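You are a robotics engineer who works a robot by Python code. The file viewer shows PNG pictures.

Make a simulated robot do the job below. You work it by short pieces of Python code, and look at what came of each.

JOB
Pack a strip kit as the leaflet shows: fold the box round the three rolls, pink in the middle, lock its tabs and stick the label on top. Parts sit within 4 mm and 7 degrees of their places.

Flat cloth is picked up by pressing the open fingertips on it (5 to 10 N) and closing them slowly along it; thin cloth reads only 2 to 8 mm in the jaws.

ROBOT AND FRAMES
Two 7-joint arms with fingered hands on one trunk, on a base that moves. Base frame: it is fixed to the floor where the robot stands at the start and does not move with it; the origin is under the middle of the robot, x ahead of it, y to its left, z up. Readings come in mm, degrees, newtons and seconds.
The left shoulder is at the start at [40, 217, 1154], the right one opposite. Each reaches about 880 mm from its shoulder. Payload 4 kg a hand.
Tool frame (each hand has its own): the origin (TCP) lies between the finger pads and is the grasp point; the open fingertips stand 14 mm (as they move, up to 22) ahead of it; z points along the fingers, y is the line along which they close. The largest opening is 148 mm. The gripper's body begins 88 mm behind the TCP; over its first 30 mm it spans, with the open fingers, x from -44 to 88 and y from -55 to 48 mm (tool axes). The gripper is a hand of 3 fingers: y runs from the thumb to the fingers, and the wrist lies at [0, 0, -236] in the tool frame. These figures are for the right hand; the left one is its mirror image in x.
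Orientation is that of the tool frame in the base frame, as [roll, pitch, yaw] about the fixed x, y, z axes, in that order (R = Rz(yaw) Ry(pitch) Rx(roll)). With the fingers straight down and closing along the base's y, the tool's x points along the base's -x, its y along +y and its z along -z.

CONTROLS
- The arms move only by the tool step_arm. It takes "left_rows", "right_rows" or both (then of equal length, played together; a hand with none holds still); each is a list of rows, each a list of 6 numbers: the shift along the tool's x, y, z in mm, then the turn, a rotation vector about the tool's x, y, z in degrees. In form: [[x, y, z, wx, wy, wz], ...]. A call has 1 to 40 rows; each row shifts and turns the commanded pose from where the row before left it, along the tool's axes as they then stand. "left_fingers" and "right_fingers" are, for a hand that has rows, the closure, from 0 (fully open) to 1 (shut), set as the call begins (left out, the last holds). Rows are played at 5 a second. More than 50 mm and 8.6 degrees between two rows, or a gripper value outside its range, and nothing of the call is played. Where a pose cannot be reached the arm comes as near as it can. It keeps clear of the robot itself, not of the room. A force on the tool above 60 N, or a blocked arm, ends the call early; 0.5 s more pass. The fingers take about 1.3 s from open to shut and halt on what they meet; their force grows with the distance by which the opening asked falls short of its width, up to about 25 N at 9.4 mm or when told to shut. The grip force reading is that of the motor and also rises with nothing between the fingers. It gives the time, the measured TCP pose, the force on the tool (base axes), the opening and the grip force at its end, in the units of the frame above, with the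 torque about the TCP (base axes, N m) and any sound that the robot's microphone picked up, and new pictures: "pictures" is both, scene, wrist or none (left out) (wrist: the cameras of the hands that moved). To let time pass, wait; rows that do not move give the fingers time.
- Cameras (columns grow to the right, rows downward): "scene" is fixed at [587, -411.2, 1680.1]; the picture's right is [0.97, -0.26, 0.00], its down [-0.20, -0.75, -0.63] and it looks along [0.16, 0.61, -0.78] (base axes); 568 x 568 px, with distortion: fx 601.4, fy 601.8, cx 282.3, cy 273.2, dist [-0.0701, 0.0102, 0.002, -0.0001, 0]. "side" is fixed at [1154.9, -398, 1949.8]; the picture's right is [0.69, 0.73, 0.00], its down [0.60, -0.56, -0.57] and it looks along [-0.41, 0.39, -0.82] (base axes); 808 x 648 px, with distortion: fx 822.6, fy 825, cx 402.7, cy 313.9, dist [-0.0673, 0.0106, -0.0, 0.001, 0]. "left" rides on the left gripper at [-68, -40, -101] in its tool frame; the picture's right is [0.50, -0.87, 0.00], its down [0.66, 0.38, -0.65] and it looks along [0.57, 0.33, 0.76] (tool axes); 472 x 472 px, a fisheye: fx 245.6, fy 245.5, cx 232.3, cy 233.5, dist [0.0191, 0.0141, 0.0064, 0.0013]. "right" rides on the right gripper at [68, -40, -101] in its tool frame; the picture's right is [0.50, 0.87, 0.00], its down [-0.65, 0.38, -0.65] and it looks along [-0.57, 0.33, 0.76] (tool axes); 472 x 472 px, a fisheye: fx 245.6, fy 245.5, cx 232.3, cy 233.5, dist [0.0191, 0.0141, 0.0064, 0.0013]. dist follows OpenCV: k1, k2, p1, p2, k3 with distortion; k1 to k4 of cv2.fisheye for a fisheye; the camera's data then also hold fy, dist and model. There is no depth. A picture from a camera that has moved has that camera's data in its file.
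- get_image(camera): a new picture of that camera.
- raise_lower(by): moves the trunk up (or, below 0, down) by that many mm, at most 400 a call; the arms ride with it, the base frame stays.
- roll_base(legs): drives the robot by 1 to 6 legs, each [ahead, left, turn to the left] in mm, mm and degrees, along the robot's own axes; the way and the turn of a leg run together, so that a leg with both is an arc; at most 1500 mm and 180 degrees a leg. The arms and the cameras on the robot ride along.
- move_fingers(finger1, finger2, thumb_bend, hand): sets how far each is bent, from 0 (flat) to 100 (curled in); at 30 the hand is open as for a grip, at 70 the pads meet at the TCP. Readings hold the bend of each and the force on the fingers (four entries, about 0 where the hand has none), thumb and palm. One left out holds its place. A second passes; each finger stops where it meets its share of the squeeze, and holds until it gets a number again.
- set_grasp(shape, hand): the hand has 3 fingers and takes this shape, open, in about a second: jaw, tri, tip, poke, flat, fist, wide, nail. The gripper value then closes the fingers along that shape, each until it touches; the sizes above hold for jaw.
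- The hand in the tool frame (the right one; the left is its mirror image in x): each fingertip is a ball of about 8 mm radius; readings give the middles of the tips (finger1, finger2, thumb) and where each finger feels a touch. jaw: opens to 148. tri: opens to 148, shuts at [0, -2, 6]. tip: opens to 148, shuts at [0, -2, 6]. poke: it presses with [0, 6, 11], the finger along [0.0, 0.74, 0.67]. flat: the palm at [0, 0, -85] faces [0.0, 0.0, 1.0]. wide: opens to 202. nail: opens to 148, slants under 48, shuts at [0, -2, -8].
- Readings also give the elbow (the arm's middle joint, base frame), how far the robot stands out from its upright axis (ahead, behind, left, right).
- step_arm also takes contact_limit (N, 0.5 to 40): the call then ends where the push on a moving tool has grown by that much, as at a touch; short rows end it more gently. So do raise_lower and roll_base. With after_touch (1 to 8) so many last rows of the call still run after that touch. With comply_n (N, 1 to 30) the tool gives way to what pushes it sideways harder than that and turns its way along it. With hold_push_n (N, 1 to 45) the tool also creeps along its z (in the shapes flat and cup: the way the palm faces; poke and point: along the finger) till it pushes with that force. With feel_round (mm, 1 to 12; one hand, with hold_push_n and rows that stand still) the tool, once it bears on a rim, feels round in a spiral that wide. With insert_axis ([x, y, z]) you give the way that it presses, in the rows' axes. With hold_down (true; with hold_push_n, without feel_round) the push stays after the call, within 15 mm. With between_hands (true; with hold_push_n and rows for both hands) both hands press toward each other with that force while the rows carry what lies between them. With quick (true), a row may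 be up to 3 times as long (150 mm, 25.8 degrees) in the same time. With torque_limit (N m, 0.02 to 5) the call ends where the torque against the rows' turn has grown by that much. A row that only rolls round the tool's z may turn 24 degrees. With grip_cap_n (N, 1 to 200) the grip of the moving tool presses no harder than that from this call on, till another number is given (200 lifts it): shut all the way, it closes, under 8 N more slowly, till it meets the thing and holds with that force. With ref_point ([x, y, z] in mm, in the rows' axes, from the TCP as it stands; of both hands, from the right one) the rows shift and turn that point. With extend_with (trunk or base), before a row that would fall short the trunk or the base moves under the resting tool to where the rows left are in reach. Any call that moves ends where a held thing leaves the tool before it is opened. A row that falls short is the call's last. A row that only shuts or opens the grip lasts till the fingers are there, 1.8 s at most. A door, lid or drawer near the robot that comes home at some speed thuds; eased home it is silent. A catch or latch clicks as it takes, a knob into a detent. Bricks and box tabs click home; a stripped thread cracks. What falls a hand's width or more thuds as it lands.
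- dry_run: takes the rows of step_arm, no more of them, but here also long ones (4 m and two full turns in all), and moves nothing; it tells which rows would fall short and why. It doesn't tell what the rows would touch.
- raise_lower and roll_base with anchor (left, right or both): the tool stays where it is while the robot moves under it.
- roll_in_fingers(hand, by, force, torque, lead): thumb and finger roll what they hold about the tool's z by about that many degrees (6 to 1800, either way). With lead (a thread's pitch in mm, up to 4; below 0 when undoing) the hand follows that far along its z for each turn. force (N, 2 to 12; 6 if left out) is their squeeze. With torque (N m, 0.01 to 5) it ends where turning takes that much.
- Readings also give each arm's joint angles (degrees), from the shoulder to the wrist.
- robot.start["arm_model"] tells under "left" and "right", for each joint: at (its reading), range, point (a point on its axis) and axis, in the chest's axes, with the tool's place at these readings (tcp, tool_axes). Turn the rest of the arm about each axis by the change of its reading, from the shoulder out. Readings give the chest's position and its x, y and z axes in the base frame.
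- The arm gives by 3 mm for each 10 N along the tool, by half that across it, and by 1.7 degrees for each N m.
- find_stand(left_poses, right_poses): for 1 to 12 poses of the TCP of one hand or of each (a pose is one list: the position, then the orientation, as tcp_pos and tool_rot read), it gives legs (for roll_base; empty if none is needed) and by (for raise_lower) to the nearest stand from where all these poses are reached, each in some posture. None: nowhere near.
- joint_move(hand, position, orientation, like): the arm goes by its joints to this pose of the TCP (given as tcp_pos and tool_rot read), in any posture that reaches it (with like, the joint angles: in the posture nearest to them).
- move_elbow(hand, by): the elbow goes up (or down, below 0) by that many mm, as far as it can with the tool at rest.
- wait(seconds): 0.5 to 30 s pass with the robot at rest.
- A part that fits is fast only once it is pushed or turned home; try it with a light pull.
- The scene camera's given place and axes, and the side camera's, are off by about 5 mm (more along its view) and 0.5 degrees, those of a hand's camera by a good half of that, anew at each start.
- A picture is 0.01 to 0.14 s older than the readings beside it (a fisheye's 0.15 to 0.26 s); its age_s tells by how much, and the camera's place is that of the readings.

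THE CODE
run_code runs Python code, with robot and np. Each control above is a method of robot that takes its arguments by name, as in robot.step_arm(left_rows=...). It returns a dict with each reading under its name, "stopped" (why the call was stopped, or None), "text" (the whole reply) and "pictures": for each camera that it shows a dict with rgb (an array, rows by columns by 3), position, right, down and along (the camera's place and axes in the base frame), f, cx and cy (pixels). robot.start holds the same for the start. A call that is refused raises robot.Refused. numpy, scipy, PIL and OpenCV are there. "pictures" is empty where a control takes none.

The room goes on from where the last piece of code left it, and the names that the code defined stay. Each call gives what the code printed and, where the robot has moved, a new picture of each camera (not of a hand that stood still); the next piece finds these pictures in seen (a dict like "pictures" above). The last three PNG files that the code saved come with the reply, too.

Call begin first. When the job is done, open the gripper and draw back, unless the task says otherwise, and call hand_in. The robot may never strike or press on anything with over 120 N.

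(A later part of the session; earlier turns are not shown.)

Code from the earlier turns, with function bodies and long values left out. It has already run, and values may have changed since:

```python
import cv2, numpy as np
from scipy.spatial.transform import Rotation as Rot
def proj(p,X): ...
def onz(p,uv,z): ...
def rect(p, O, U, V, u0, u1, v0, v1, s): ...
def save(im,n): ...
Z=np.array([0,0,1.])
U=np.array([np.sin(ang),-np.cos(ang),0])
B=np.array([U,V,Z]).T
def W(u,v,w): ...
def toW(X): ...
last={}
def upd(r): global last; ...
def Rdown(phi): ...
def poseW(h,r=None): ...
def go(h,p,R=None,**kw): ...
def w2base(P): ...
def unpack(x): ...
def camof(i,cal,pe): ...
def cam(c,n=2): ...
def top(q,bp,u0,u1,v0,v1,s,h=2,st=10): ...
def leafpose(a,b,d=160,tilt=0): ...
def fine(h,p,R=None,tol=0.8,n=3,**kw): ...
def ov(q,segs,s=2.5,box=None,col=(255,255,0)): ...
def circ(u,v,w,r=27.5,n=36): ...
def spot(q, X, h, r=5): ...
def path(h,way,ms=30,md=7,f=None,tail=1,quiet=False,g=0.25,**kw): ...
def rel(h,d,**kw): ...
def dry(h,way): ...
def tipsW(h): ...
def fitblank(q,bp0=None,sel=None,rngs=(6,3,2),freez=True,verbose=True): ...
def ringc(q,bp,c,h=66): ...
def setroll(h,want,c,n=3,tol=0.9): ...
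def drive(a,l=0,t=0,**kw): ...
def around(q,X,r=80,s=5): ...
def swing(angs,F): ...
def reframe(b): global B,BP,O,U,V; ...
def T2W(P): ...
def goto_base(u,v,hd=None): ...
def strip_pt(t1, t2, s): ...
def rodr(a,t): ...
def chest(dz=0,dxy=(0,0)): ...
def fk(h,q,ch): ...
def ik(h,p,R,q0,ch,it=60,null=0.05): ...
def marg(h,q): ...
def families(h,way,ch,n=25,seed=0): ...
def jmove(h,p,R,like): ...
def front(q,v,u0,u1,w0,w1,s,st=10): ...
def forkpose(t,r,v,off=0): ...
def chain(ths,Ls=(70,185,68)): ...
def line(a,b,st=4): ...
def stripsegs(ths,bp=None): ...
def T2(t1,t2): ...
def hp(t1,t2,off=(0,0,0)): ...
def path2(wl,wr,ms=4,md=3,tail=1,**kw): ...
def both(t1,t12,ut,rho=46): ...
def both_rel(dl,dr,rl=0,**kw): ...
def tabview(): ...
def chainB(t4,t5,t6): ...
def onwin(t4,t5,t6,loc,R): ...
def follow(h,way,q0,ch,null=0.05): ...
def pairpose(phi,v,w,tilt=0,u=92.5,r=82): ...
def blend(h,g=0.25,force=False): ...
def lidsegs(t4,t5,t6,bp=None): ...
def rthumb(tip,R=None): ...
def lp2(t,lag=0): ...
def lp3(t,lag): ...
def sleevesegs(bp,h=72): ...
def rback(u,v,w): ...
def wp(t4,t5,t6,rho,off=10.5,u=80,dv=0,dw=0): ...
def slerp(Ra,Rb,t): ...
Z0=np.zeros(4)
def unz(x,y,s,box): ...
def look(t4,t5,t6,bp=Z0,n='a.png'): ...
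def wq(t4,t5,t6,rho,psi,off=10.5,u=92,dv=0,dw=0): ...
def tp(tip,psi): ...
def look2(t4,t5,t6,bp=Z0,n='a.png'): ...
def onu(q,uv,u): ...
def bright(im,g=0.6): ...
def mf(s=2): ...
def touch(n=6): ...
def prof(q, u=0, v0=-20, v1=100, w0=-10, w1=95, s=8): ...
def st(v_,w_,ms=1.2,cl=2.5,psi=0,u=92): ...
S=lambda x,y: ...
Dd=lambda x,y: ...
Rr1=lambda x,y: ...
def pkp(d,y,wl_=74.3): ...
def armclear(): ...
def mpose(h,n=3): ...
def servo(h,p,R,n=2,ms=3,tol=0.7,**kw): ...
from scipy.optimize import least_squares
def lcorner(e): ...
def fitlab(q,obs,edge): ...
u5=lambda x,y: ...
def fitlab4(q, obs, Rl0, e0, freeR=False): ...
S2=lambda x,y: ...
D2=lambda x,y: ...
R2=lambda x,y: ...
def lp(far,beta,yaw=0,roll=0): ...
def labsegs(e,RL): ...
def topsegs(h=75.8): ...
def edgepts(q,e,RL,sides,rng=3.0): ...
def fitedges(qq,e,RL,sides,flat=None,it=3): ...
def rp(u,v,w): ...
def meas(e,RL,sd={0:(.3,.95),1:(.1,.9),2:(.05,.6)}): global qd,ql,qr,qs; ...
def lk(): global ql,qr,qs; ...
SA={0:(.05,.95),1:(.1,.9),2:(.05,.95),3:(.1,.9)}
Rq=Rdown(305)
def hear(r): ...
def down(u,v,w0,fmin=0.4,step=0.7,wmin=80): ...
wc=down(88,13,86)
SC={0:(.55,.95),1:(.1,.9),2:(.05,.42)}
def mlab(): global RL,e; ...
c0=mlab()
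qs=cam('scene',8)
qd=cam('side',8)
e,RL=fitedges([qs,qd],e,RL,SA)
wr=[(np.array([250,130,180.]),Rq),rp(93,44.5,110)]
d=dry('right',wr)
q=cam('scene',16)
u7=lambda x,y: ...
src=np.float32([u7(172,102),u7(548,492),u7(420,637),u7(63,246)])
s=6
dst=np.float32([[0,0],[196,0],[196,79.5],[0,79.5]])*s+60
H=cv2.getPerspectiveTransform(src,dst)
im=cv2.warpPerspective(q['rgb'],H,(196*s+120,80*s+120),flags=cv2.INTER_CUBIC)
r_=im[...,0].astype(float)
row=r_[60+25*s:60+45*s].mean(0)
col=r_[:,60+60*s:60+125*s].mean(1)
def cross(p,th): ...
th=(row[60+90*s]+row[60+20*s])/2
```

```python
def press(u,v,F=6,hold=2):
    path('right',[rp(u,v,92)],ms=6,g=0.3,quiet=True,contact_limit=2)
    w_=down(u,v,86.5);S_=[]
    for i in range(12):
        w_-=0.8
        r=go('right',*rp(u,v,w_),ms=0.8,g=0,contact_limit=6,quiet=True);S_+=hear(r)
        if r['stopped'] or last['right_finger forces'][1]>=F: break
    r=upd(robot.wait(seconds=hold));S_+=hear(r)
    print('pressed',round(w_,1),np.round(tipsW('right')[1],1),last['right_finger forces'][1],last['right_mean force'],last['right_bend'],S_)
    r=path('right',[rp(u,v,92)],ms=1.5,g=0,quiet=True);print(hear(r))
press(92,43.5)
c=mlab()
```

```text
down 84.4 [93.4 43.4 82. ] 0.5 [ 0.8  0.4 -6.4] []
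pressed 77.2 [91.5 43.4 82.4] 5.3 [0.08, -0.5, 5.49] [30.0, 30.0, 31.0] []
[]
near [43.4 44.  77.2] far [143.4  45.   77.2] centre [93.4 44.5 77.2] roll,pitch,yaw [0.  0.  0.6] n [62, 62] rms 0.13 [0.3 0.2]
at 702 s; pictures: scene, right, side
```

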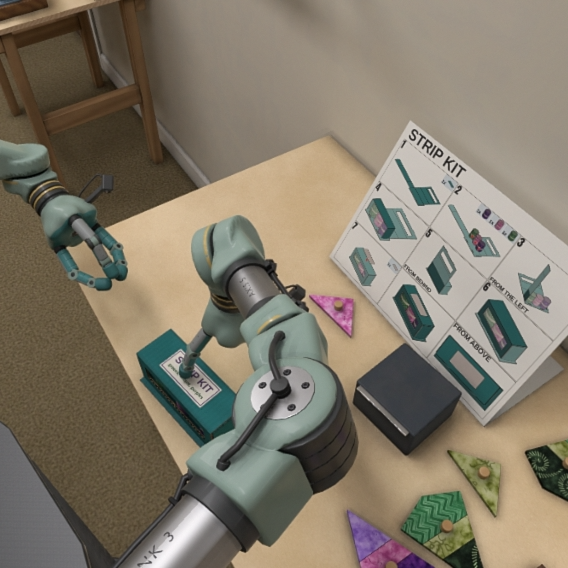

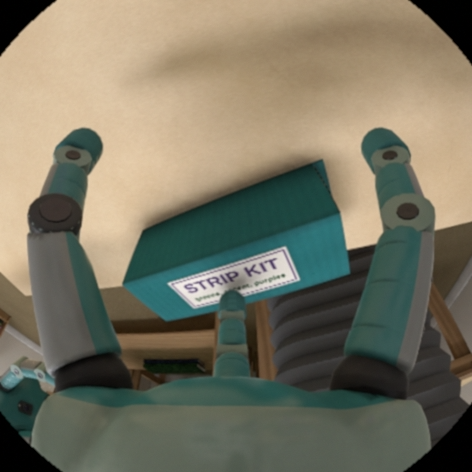

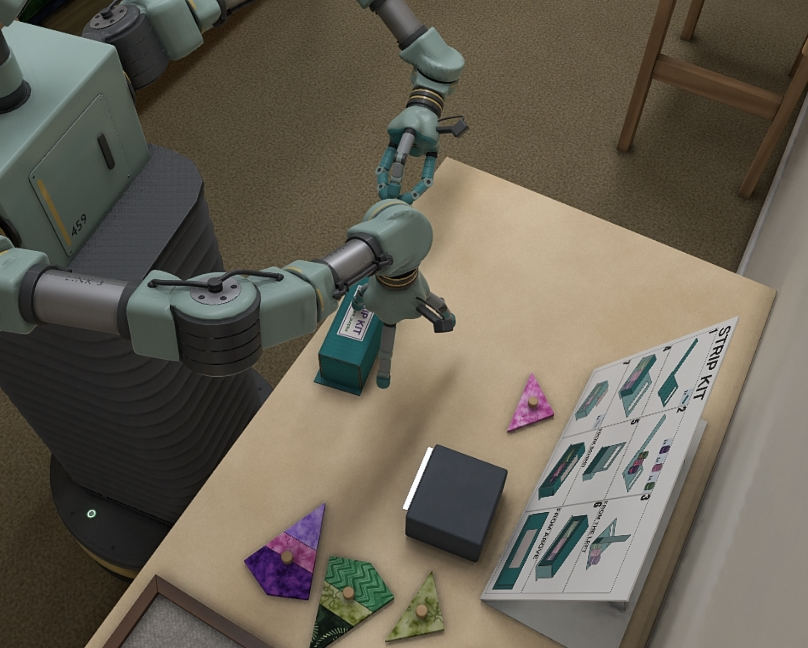

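```python
press(55,43.5,7);c=mlab()
press(131,43.5,7)
path('right',[rp(100,60,110)],ms=8,quiet=True);c=mlab()
qs=cam('scene',6);qd=cam('side',6)
save(np.vstack([top(qs,Z0,-15,200,0,90,7,h=76.5),top(qd,Z0,-15,200,0,90,7,h=76.5)]),'a.png')
```

```text
down 83.0 [57.4 44.  82.4] 1.1 [-0.6 -0.8 -6.6] []
pressed 76.6 [55.7 43.7 82.7] 7.3 [2.36, -0.82, 8.11] [30.0, 30.0, 31.0] []
[]
near [43.2 44.2 77.2] far [143.2  45.   77.2] centre [93.2 44.6 77.2] roll,pitch,yaw [-0.   0.   0.5] n [25, 62] rms 0.15 [0.6 0.2]
down 83.0 [130.3  42.5  83.9] 0.4 [-0.2 -0.6 -7.5] []
pressed 77.4 [130.9  43.5  82.5] 6.8 [1.32, 0.02, 6.81] [30.0, 30.0, 31.0] []
[]
near [43.2 43.6 77.2] far [143.2  44.9  77.2] centre [93.2 44.2 77.2] roll,pitch,yaw [0.  0.  0.7] n [62, 62] rms 0.14 [0.3 0.2]
at 739 s; pictures: scene, right, side, a.png
```

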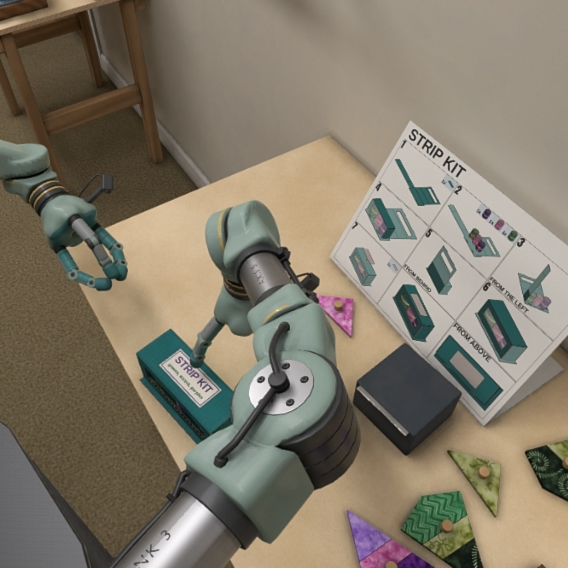

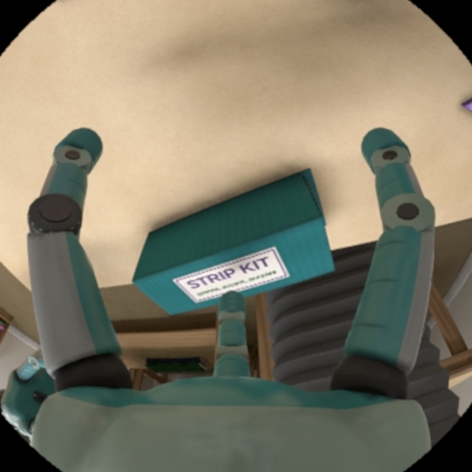

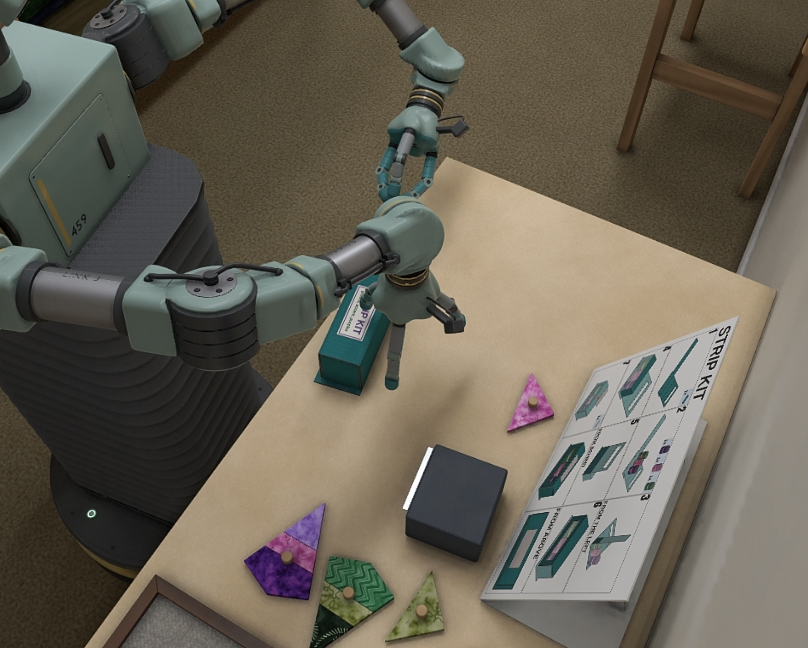

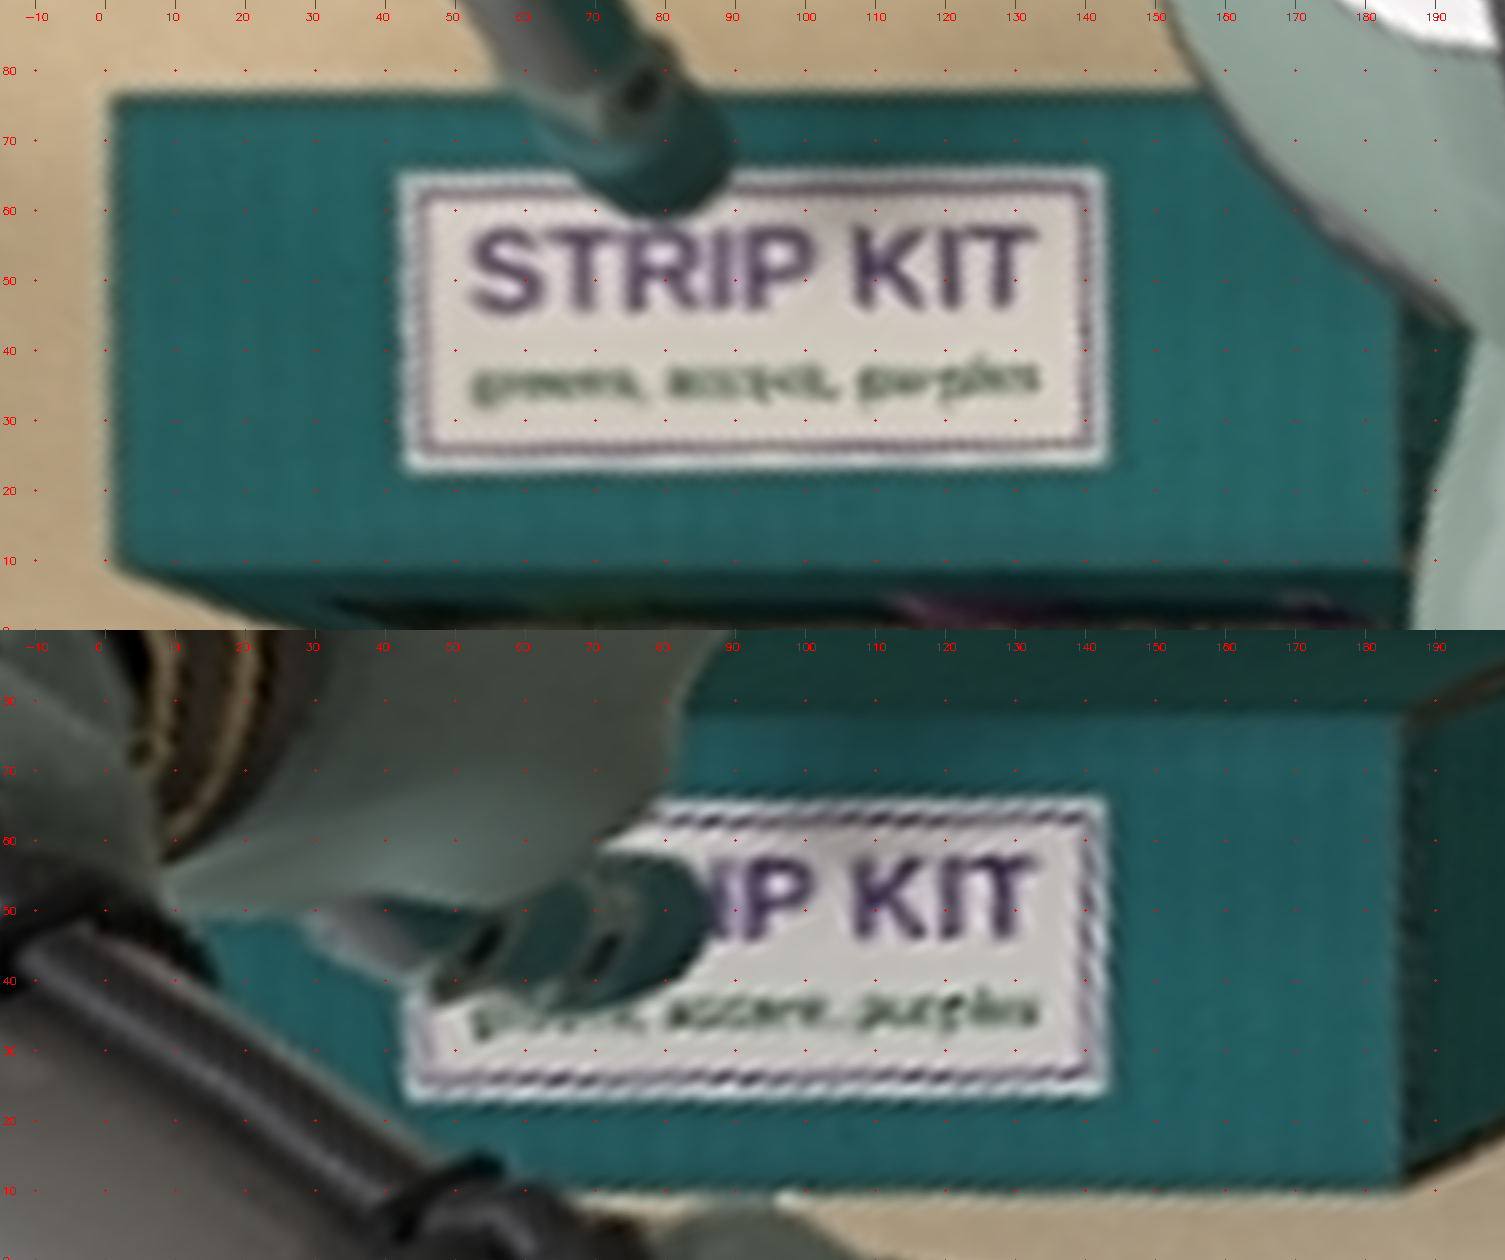

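```python
path('right',[rp(93,69.5,92)],ms=5,g=0.3,quiet=True,contact_limit=2)
wc=down(93,69.5,86)
c0=mlab()
for v_ in (67.5,66,64.8,63.6,62.4,61.2):
    r=go('right',*rp(93,v_,wc),ms=0.7,g=0,contact_limit=2.5,quiet=True)
    t=last.get('right_touch',[None]*3)[1]
    print(v_,np.round(tipsW('right')[1],1),last['right_finger forces'][1],None if t is None else np.round(poseW('right')[1]@(np.array(t)-last['right_fingertips'][1]),1),hear(r))
    c=mlab()
    if c0[1]-c[1]>1.0 or r['stopped']: break
qs=cam('scene',6);qr=cam('right',2)
save(top(qs,Z0,-15,200,0,90,7,h=76.5),'a.png');save(ov(qr,[],4,(110,180,360,380)),'b.png')
```

```text
down 81.8 [91.7 70.5 83.8] 0.5 [ 0.2  0.  -7.8] []
near [43.2 43.2 77.2] far [143.1  45.   77.2] centre [93.1 44.1 77.2] roll,pitch,yaw [0.  0.  1.1] n [61, 62] rms 0.25 [0.3 0.2]
67.5 [91.3 67.4 83. ] 1.3 [ 0.4 -1.4 -7.6] []
near [43.2 43.1 77.2] far [143.2  45.   77.2] centre [93.2 44.1 77.2] roll,pitch,yaw [-0.   0.   1.1] n [61, 61] rms 0.33 [0.3 0.1]
t 748.6 stopped stopped in row 4 (right hand): the force on the tool changed by as much as was asked; the commanded pose now lies on the row's line, as far along as the tool got
right W [127.2 140.9  88.6] z [-0.002, -0.003, -1.0] y [0.568, -0.823, 0.002] F [0.7 1.3 2.5] w 146.8 gf 0.0 ff [0.1, 2.5, 0.0, 0.0, 0.1, 0.1]
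66 [91.4 66.5 83.4] 2.5 [ 0.  -1.5 -7.1] []
near [43.2 43.  77.2] far [143.2  44.9  77.2] centre [93.2 44.  77.2] roll,pitch,yaw [-0.   0.   1.1] n [60, 60] rms 0.25 [0.3 0.2]
at 749 s; pictures: scene, right, side, a.png, b.png
```

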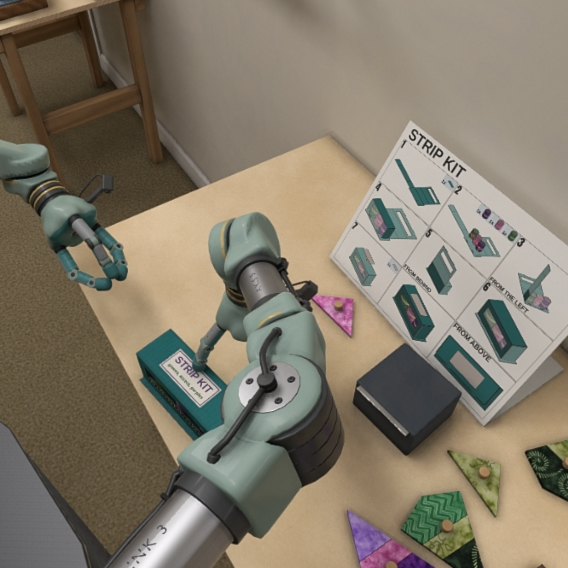

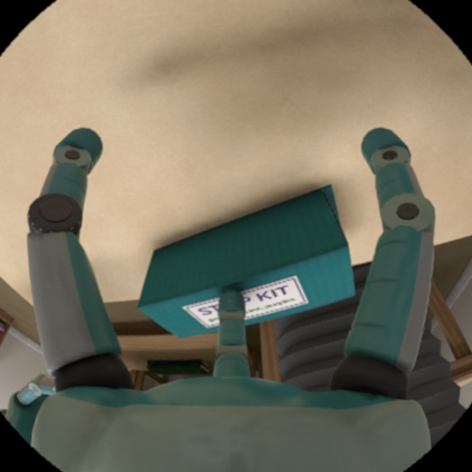

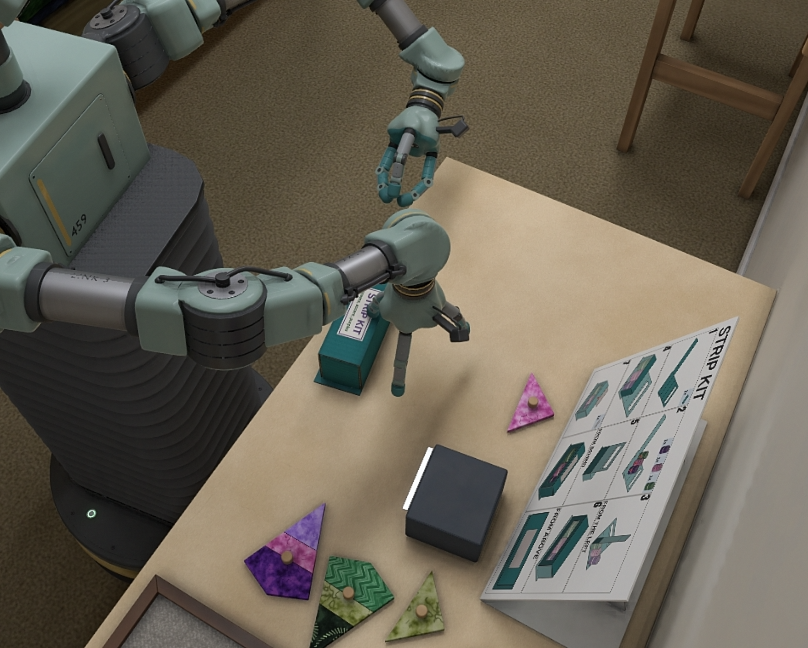

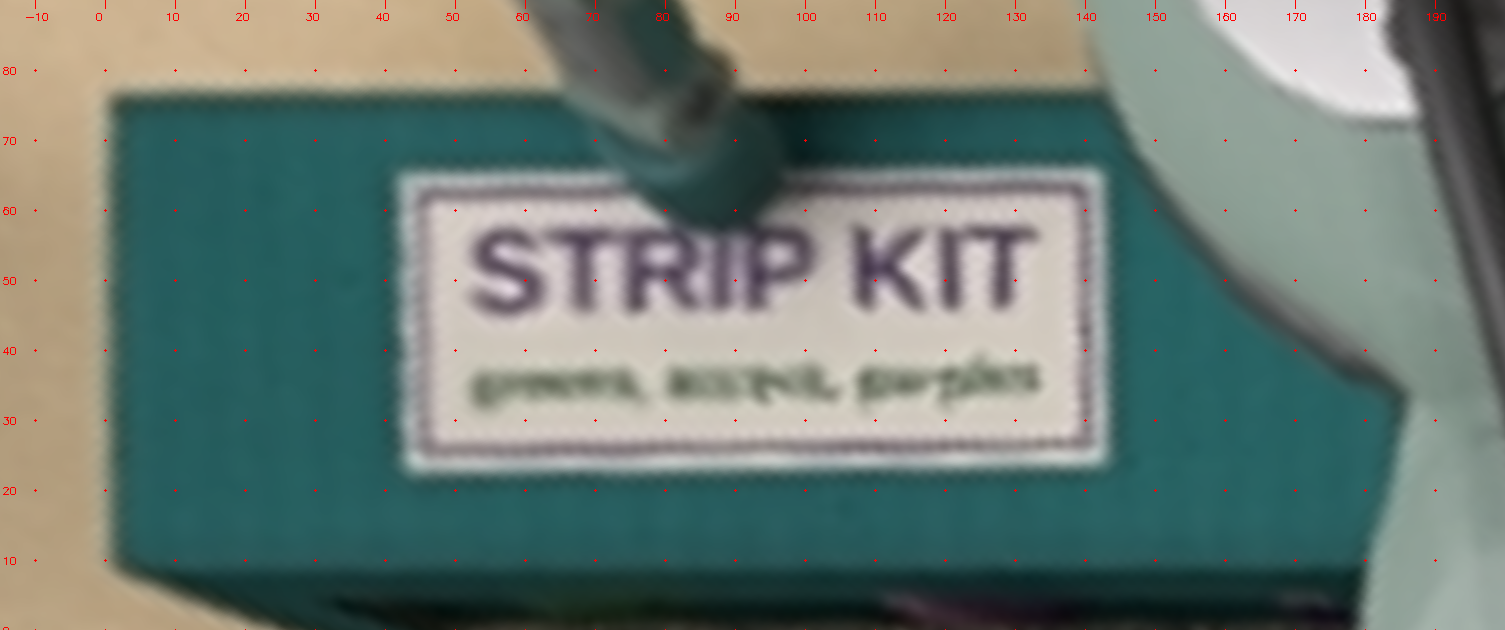

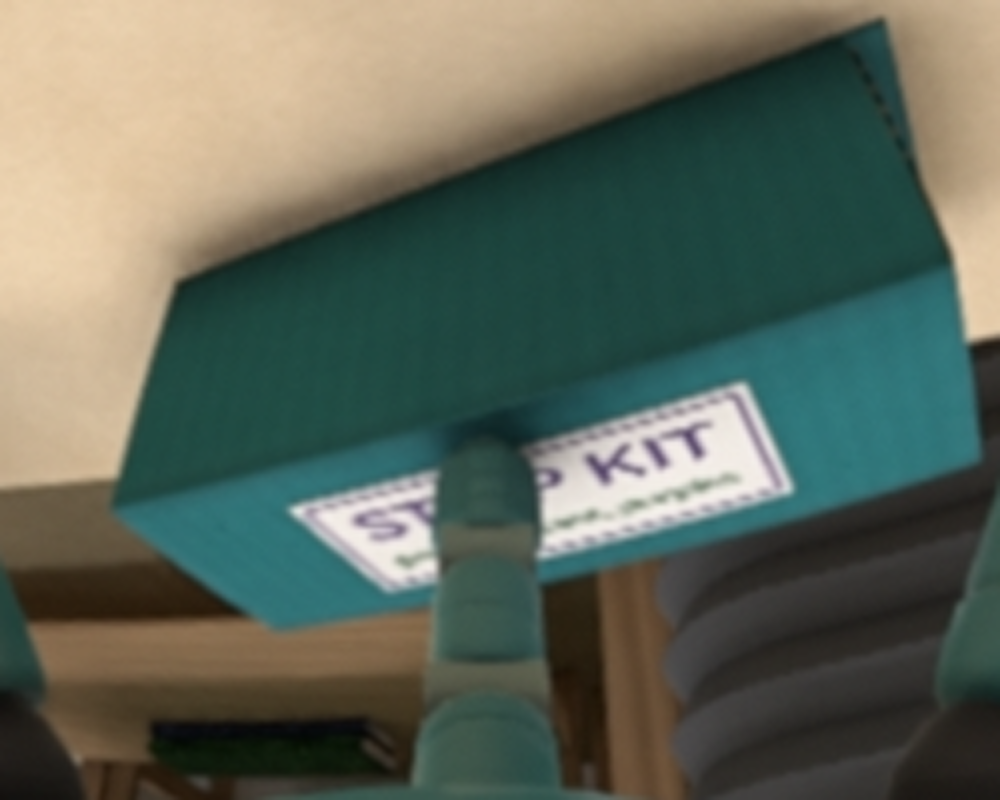

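```python
for v_ in (64.5,63,61.5,60):
    r=go('right',*rp(93,v_,wc+1.2),ms=0.7,g=0,contact_limit=3,quiet=True)
    t=last.get('right_touch',[None]*3)[1]
    print(v_,np.round(tipsW('right')[1],1),last['right_finger forces'][1],None if t is None else np.round(poseW('right')[1]@(np.array(t)-last['right_fingertips'][1]),1),hear(r))
    c=mlab()
    if c0[1]-c[1]>1.0 or r['stopped']: break
rel('right',[0,0,15],ms=2,g=0,quiet=True)
wr=[rp(110,50,150),(np.array([500,150,200.]),Rdown(270))]
d=dry('right',wr);print(d)
if d.startswith('every'): path('right',wr,ms=25)
qs=cam('scene',8);qd=cam('side',8)
e,RL=fitedges([qs,qd],e,RL,SA)
save(np.vstack([top(qs,Z0,-15,200,0,90,7,h=76.5),top(qd,Z0,-15,200,0,90,7,h=76.5)]),'a.png')
save(np.vstack([bright(top(qs,Z0,-15,215,-15,40,7,h=2.6)),bright(top(qd,Z0,-15,215,-15,95,7,h=2.6))]),'b.png')
```

```text
64.5 [92.1 63.8 84.2] 0.8 [-0.2  0.1 -7.6] []
near [43.2 43.4 77.2] far [143.2  44.8  77.2] centre [93.2 44.1 77.2] roll,pitch,yaw [-0.   0.   0.8] n [58, 58] rms 0.3 [0.3 0.1]
63 [91.9 62.3 83.8] 1.2 [-0.7  0.4 -7.6] []
near [43.2 43.3 77.2] far [143.2  44.8  77.2] centre [93.2 44.1 77.2] roll,pitch,yaw [-0.   0.   0.9] n [58, 58] rms 0.31 [0.3 0.1]
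61.5 [92.  58.9 84.4] 0.6 [ 0.   1.8 -6.9] []
near [43.2 43.3 77.2] far [143.2  44.8  77.2] centre [93.2 44.1 77.2] roll,pitch,yaw [-0.   0.   0.9] n [57, 55] rms 0.18 [0.3 0.1]
60 [94.4 59.9 84.4] 1.2 [-0.3 -0.5 -6. ] []
near [43.2 43.2 77.2] far [143.2  44.8  77.2] centre [93.2 44.  77.2] roll,pitch,yaw [-0.   0.   0.9] n [57, 56] rms 0.2 [0.3 0.1]
every row is in reach
t 759.8 stopped None
right W [500.3 149.1 199.4] z [-0.005, -0.0, -1.0] y [0.006, -1.0, 0.0] F [-0.6 -1.1  0.4] w 146.6 gf 0.1 ff [0.0, 0.0, 0.0, 0.1, 0.0, 0.0]
near [42.8 43.9 76.5] far [142.8  44.8  76.7] centre [92.8 44.4 76.6] roll,pitch,yaw [ 0.4 -0.1  0.5] n [74, 74] rms 0.11 [0.4 0.2]
at 760 s; pictures: scene, right, side, a.png, b.png
```

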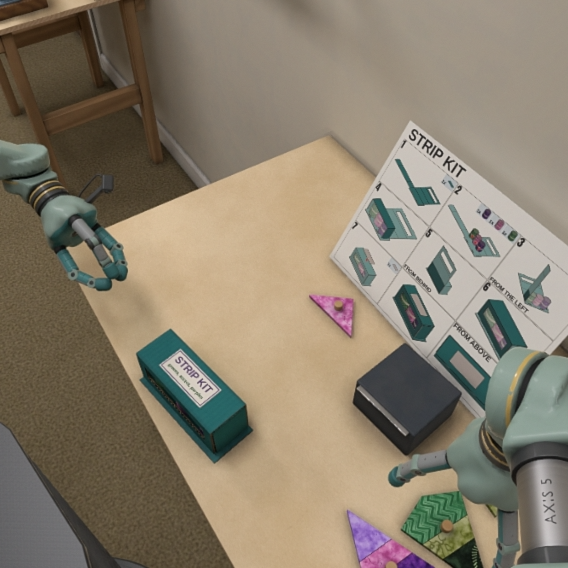

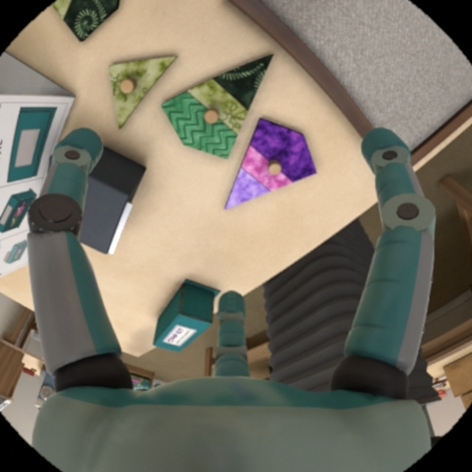

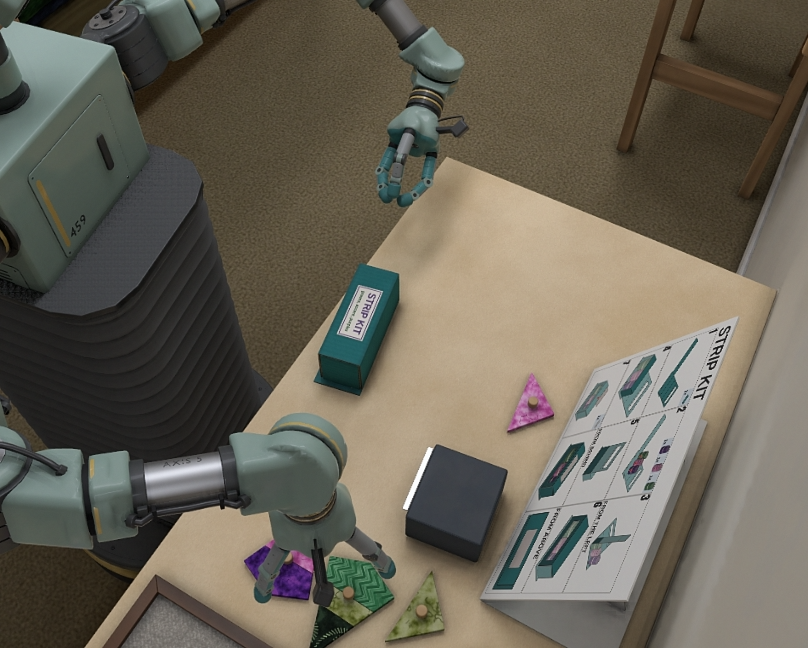

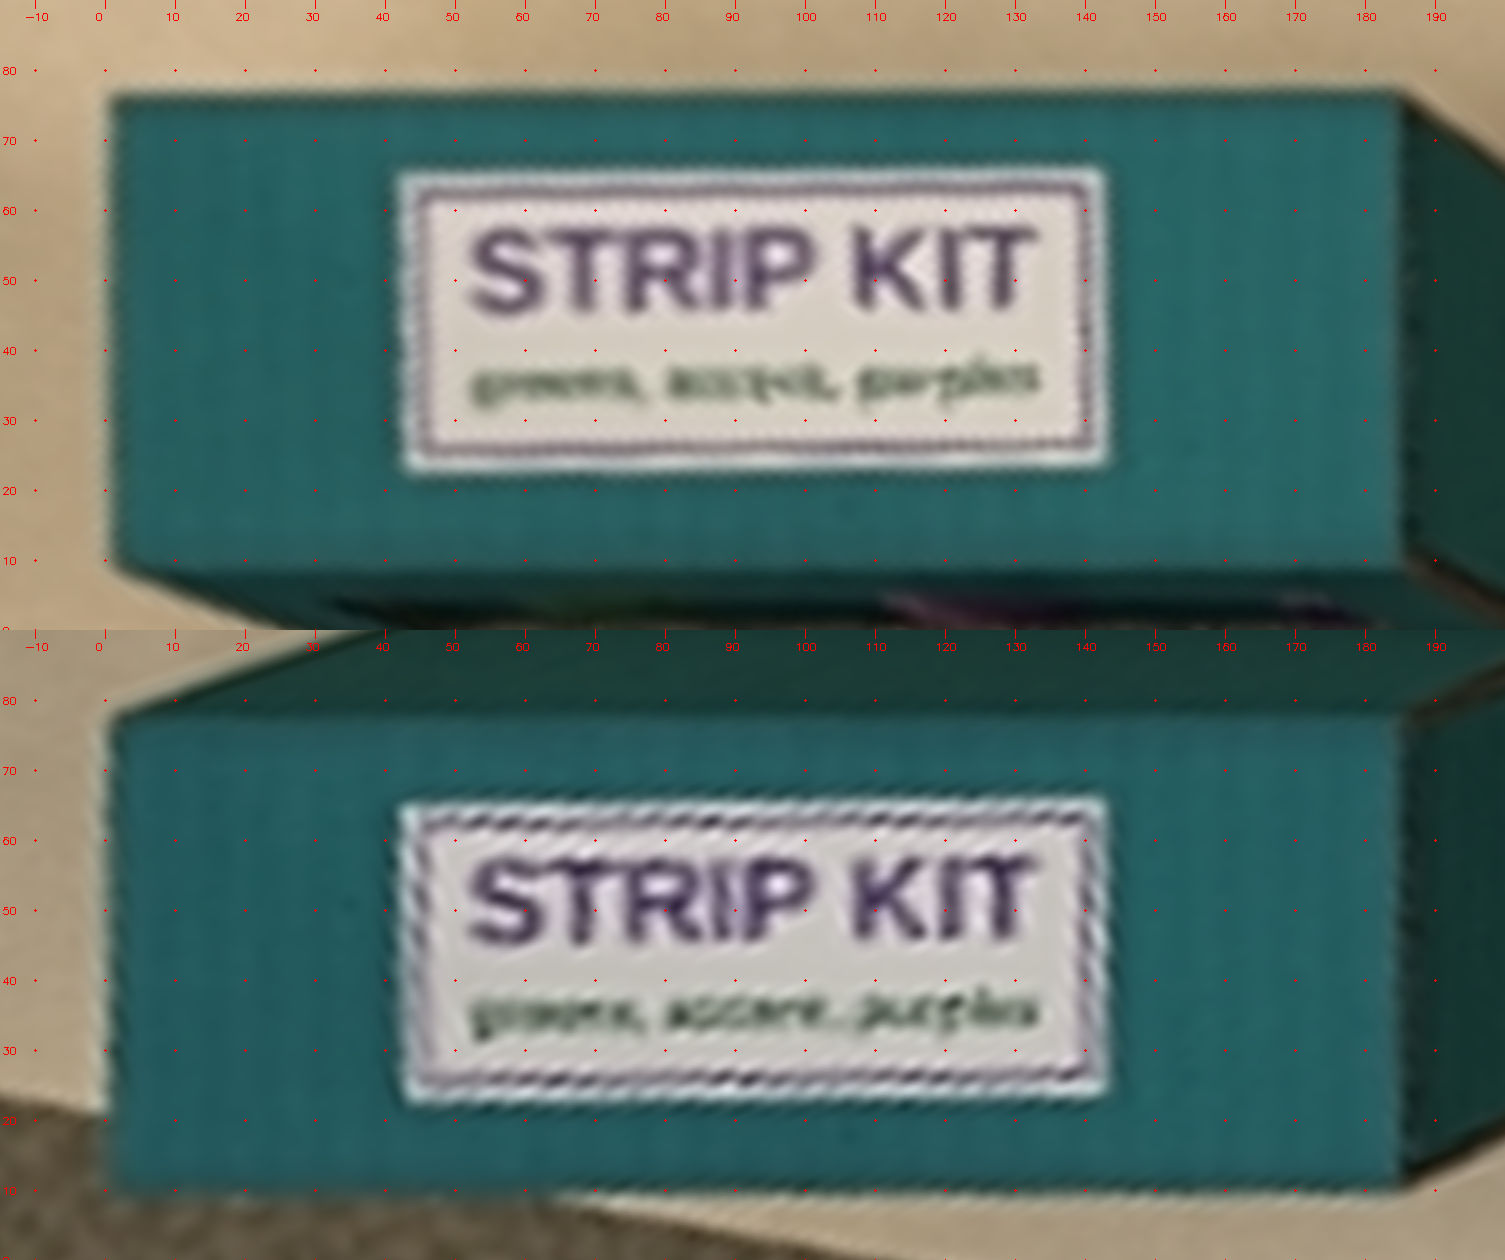

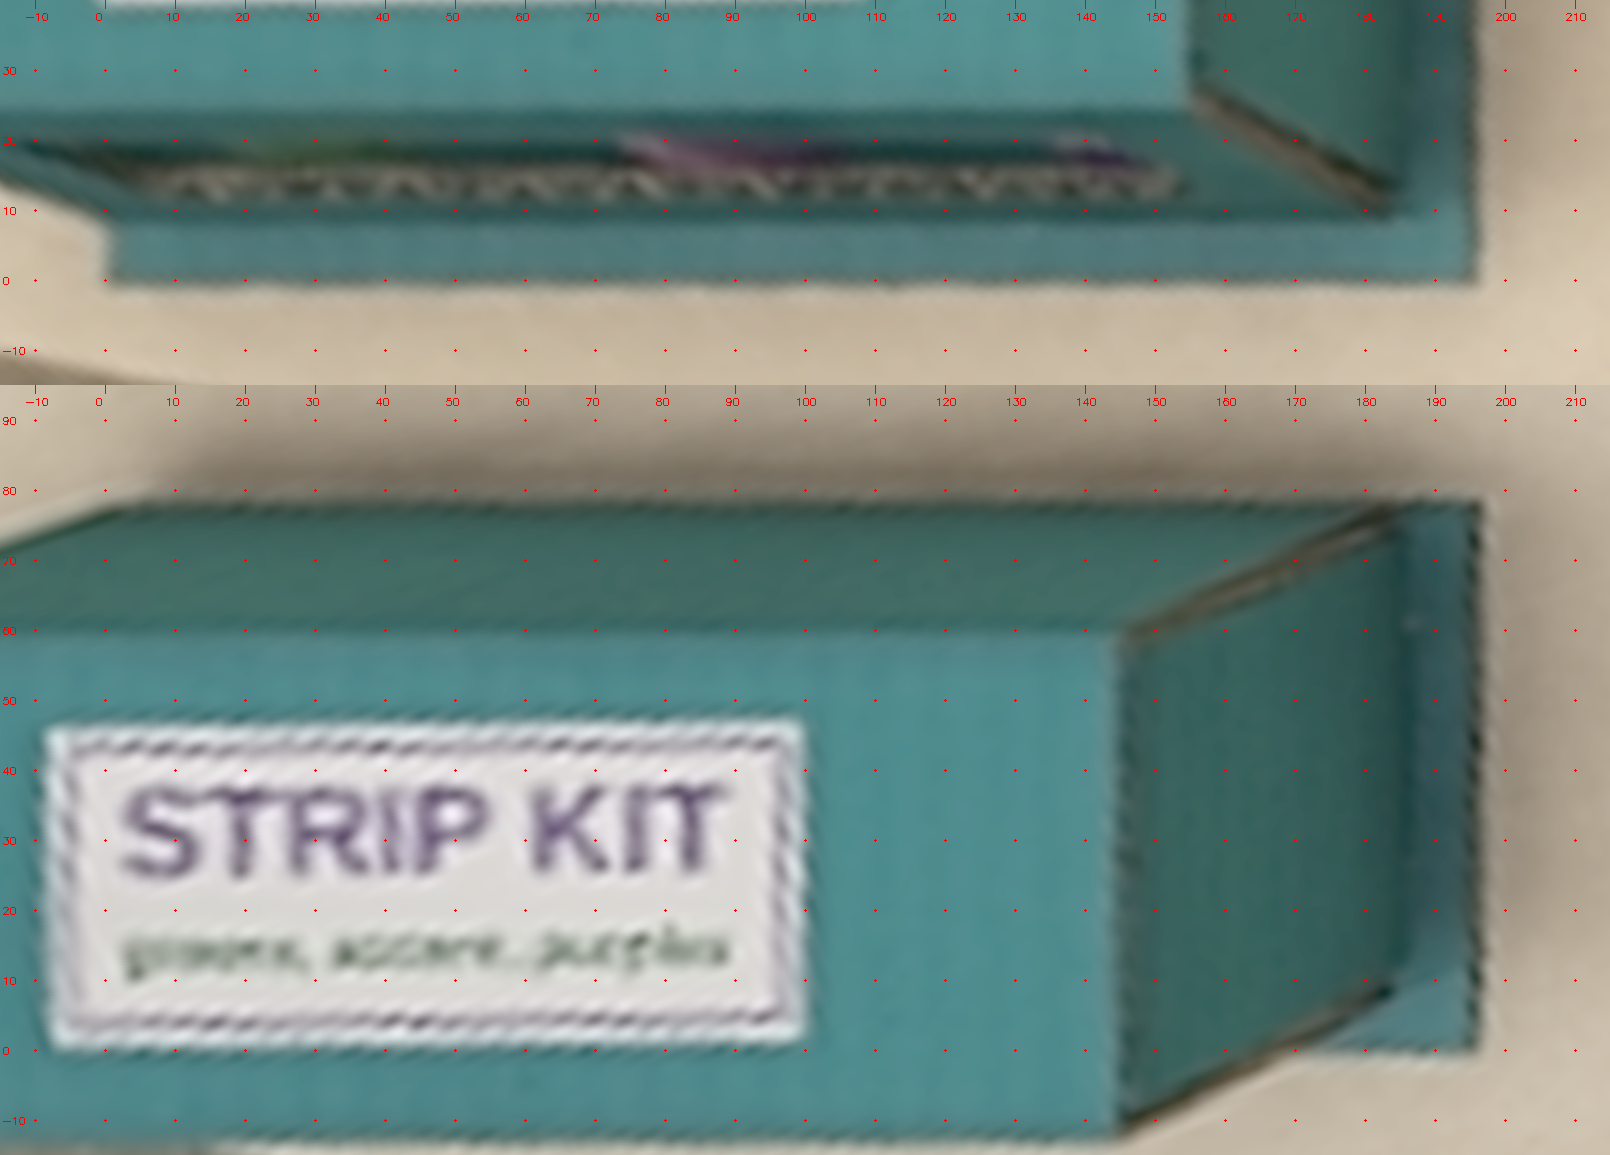

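```python
wr=[(np.array([380,60,190.]),Rdown(235)),(np.array([250,-20,170.]),Rdown(200)),(np.array([110,-75,125.]),Rdown(168))]
d=dry('right',wr);print(d)
if d.startswith('every'):
    path('right',wr,ms=20,md=5);print(tipsW('right'))
    qr=cam('right',3)
    save(np.vstack([bright(front(qr,8.7,-15,205,-15,90,7)),bright(front(qr,44.6,-15,205,-50,30,7))]),'a.png')
```

```text
every row is in reach
t 765.7 stopped None
right W [110.6 -74.7 123.9] z [-0.001, 0.002, -1.0] y [-0.978, 0.208, 0.002] F [-0.5 -0.7  0.1] w 146.6 gf 0.0 ff [0.0, 0.0, 0.1, 0.0, 0.1, 0.0]
[[  55.2 -135.4  118.2]
 [  85.8    2.6  118.3]
 [ 190.6  -91.4  118.4]]
at 766 s; pictures: scene, right, side, a.png
```

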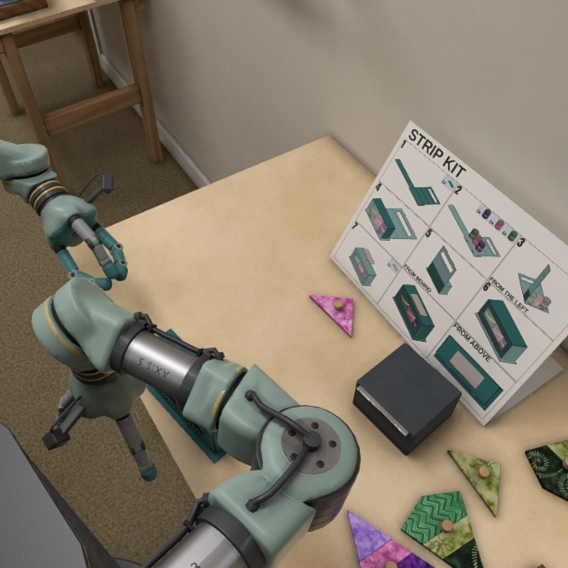

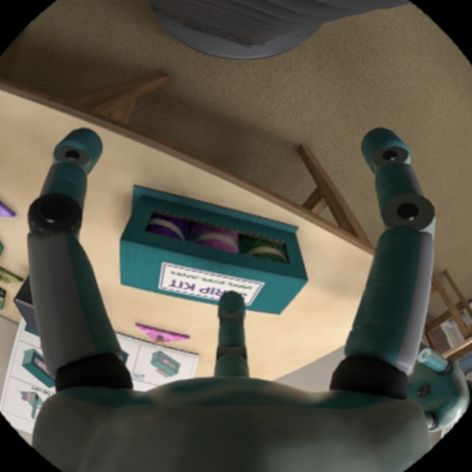

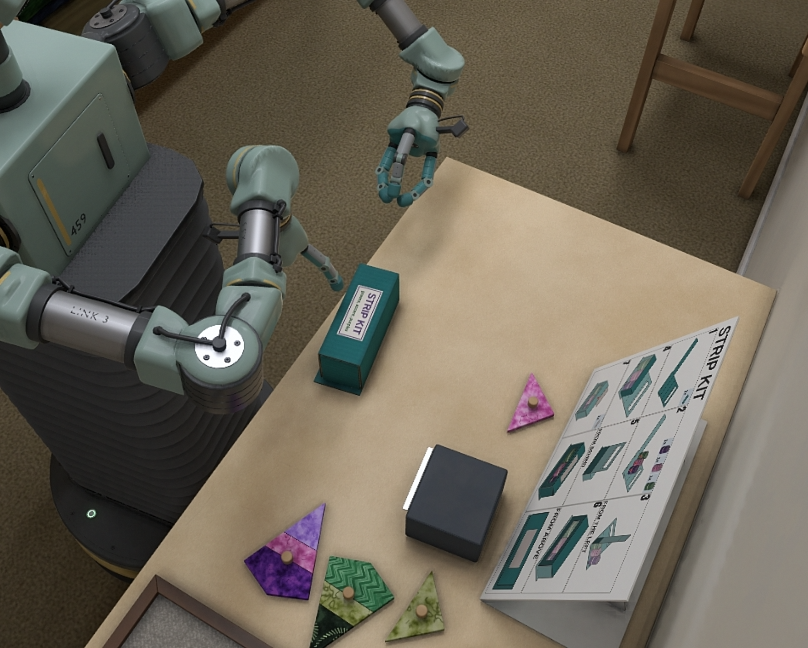

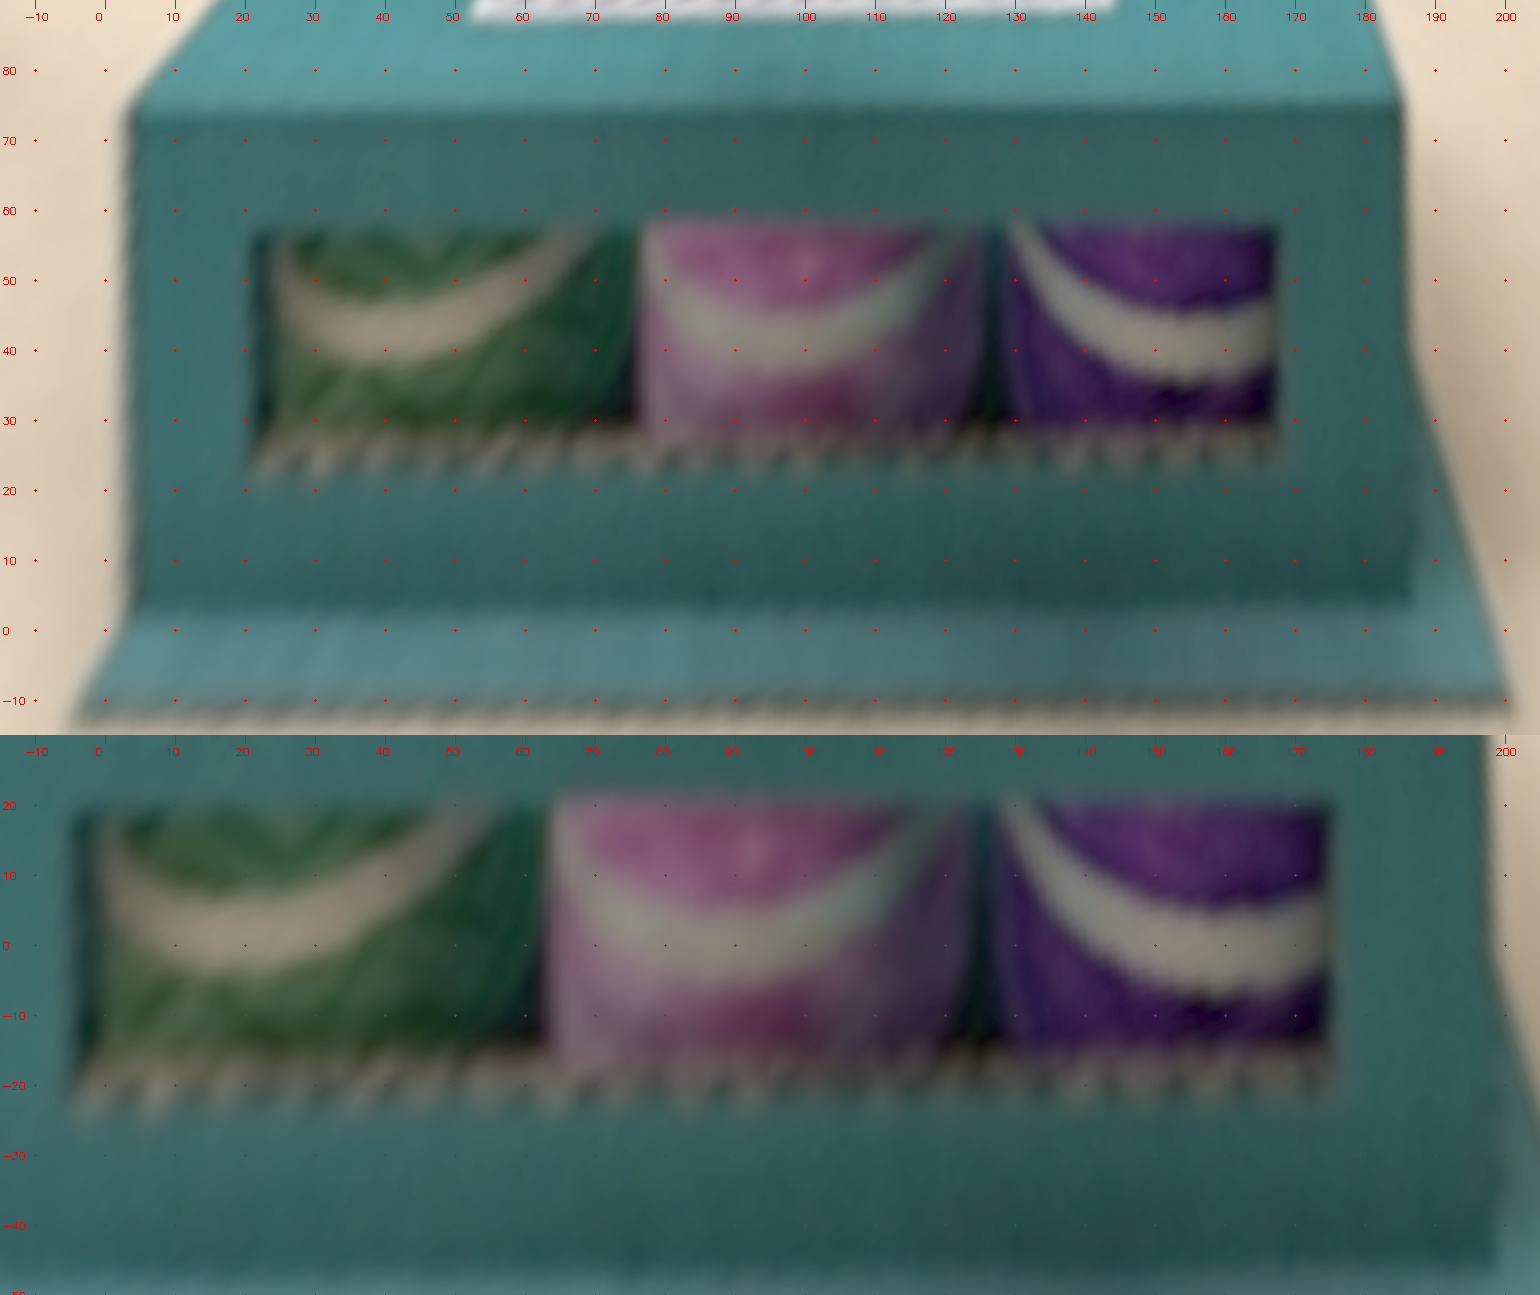

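```python
def px2uv(x,y): return proj(qr,w2base([x/7-15,8.7,90-y/7]))[0]
# refine the camera's place from the box's own corners
obs=[((127,115),[0.3,8.7,75.3]),((1404,100),[184.8,8.7,75.3]),((130,615),[0.3,8.7,2.6]),((1413,608),[184.8,8.7,2.6]),((72,718),[0,0,1.3]),((1513,703),[196,0,1.3])]
def adjq(x):
    q=dict(qr);q['position']=np.array(qr['position'])+B@x[:3];Rr_=Rot.from_rotvec(x[3:]).as_matrix()
    for k in ('right','down','along'): q[k]=Rr_@np.array(qr[k])
    return q
s=least_squares(lambda x:np.r_[np.concatenate([proj(adjq(x),w2base(X))[0]-px2uv(*p_) for p_,X in obs]),x[:3]/5,x[3:]/0.02],np.zeros(6));print(np.round(s.x,3),np.round(s.fun[:12],1))
qa=adjq(s.x)
im=bright(rect(qa,W(0,8.7,0),U,Z,10,175,15,65,10));o=toW(qa['position'])
def toplane(X): X=np.atleast_2d(X);t=(8.7-o[1])/(X[:,1]-o[1]);Y=o+(X-o)*t[:,None];return np.c_[(Y[:,0]-10)*10,(65-Y[:,2])*10]
band={'g':[(300,270),(340,294),(390,300),(450,295),(500,270),(545,240)],'p':[(665,260),(700,298),(770,314),(830,308),(880,283),(915,245)],'v':[(1040,245),(1080,285),(1130,305),(1190,311),(1250,304)]}
for hb in (35,37,39):
    res=[]
    for k,c_ in zip('gpv',(32.3,92.5,152.7)):
        P_=np.array([toW(onz(qa,px2uv(*p_),800+hb)) for p_ in band[k]])[:,:2]
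        s2=least_squares(lambda c:np.linalg.norm(P_-c,axis=1)-28.5,[c_,44.6]);res.append(np.round(s2.x,1).tolist()+[round(float(np.std(s2.fun)),1)])
    print(hb,res)
for c_ in (32.3,92.5,152.7):
    d_=np.array([c_,44.6])-o[:2];n_=np.array([d_[1],-d_[0]])/np.linalg.norm(d_)
    for sgn in (-1,1):
        for a in toplane(line(np.r_[np.array([c_,44.6])+sgn*28.5*n_,3],np.r_[np.array([c_,44.6])+sgn*28.5*n_,40])): cv2.circle(im,(int(a[0]),int(a[1])),2,(255,255,0),-1)
    for a in toplane(circ(c_,44.6,37,28.5,72)): cv2.circle(im,(int(a[0]),int(a[1])),2,(255,255,0),-1)
save(im,'a.png')
```

```text
[-0.3 -1.6  1.4  0.   0.  -0. ] [ 0.2  0.3 -0.2 -0.2  0.  -0.2  0.3  0.2 -0.2  0.  -0.1 -0.1]
35 [[30.6, 48.5, 0.3], [91.0, 46.5, 0.4], [153.6, 45.9, 0.4]]
37 [[31.7, 46.8, 0.3], [91.4, 44.7, 0.4], [153.5, 44.2, 0.3]]
39 [[32.7, 45.0, 0.3], [91.9, 43.0, 0.5], [153.4, 42.4, 0.3]]
at 766 s; pictures: a.png
```

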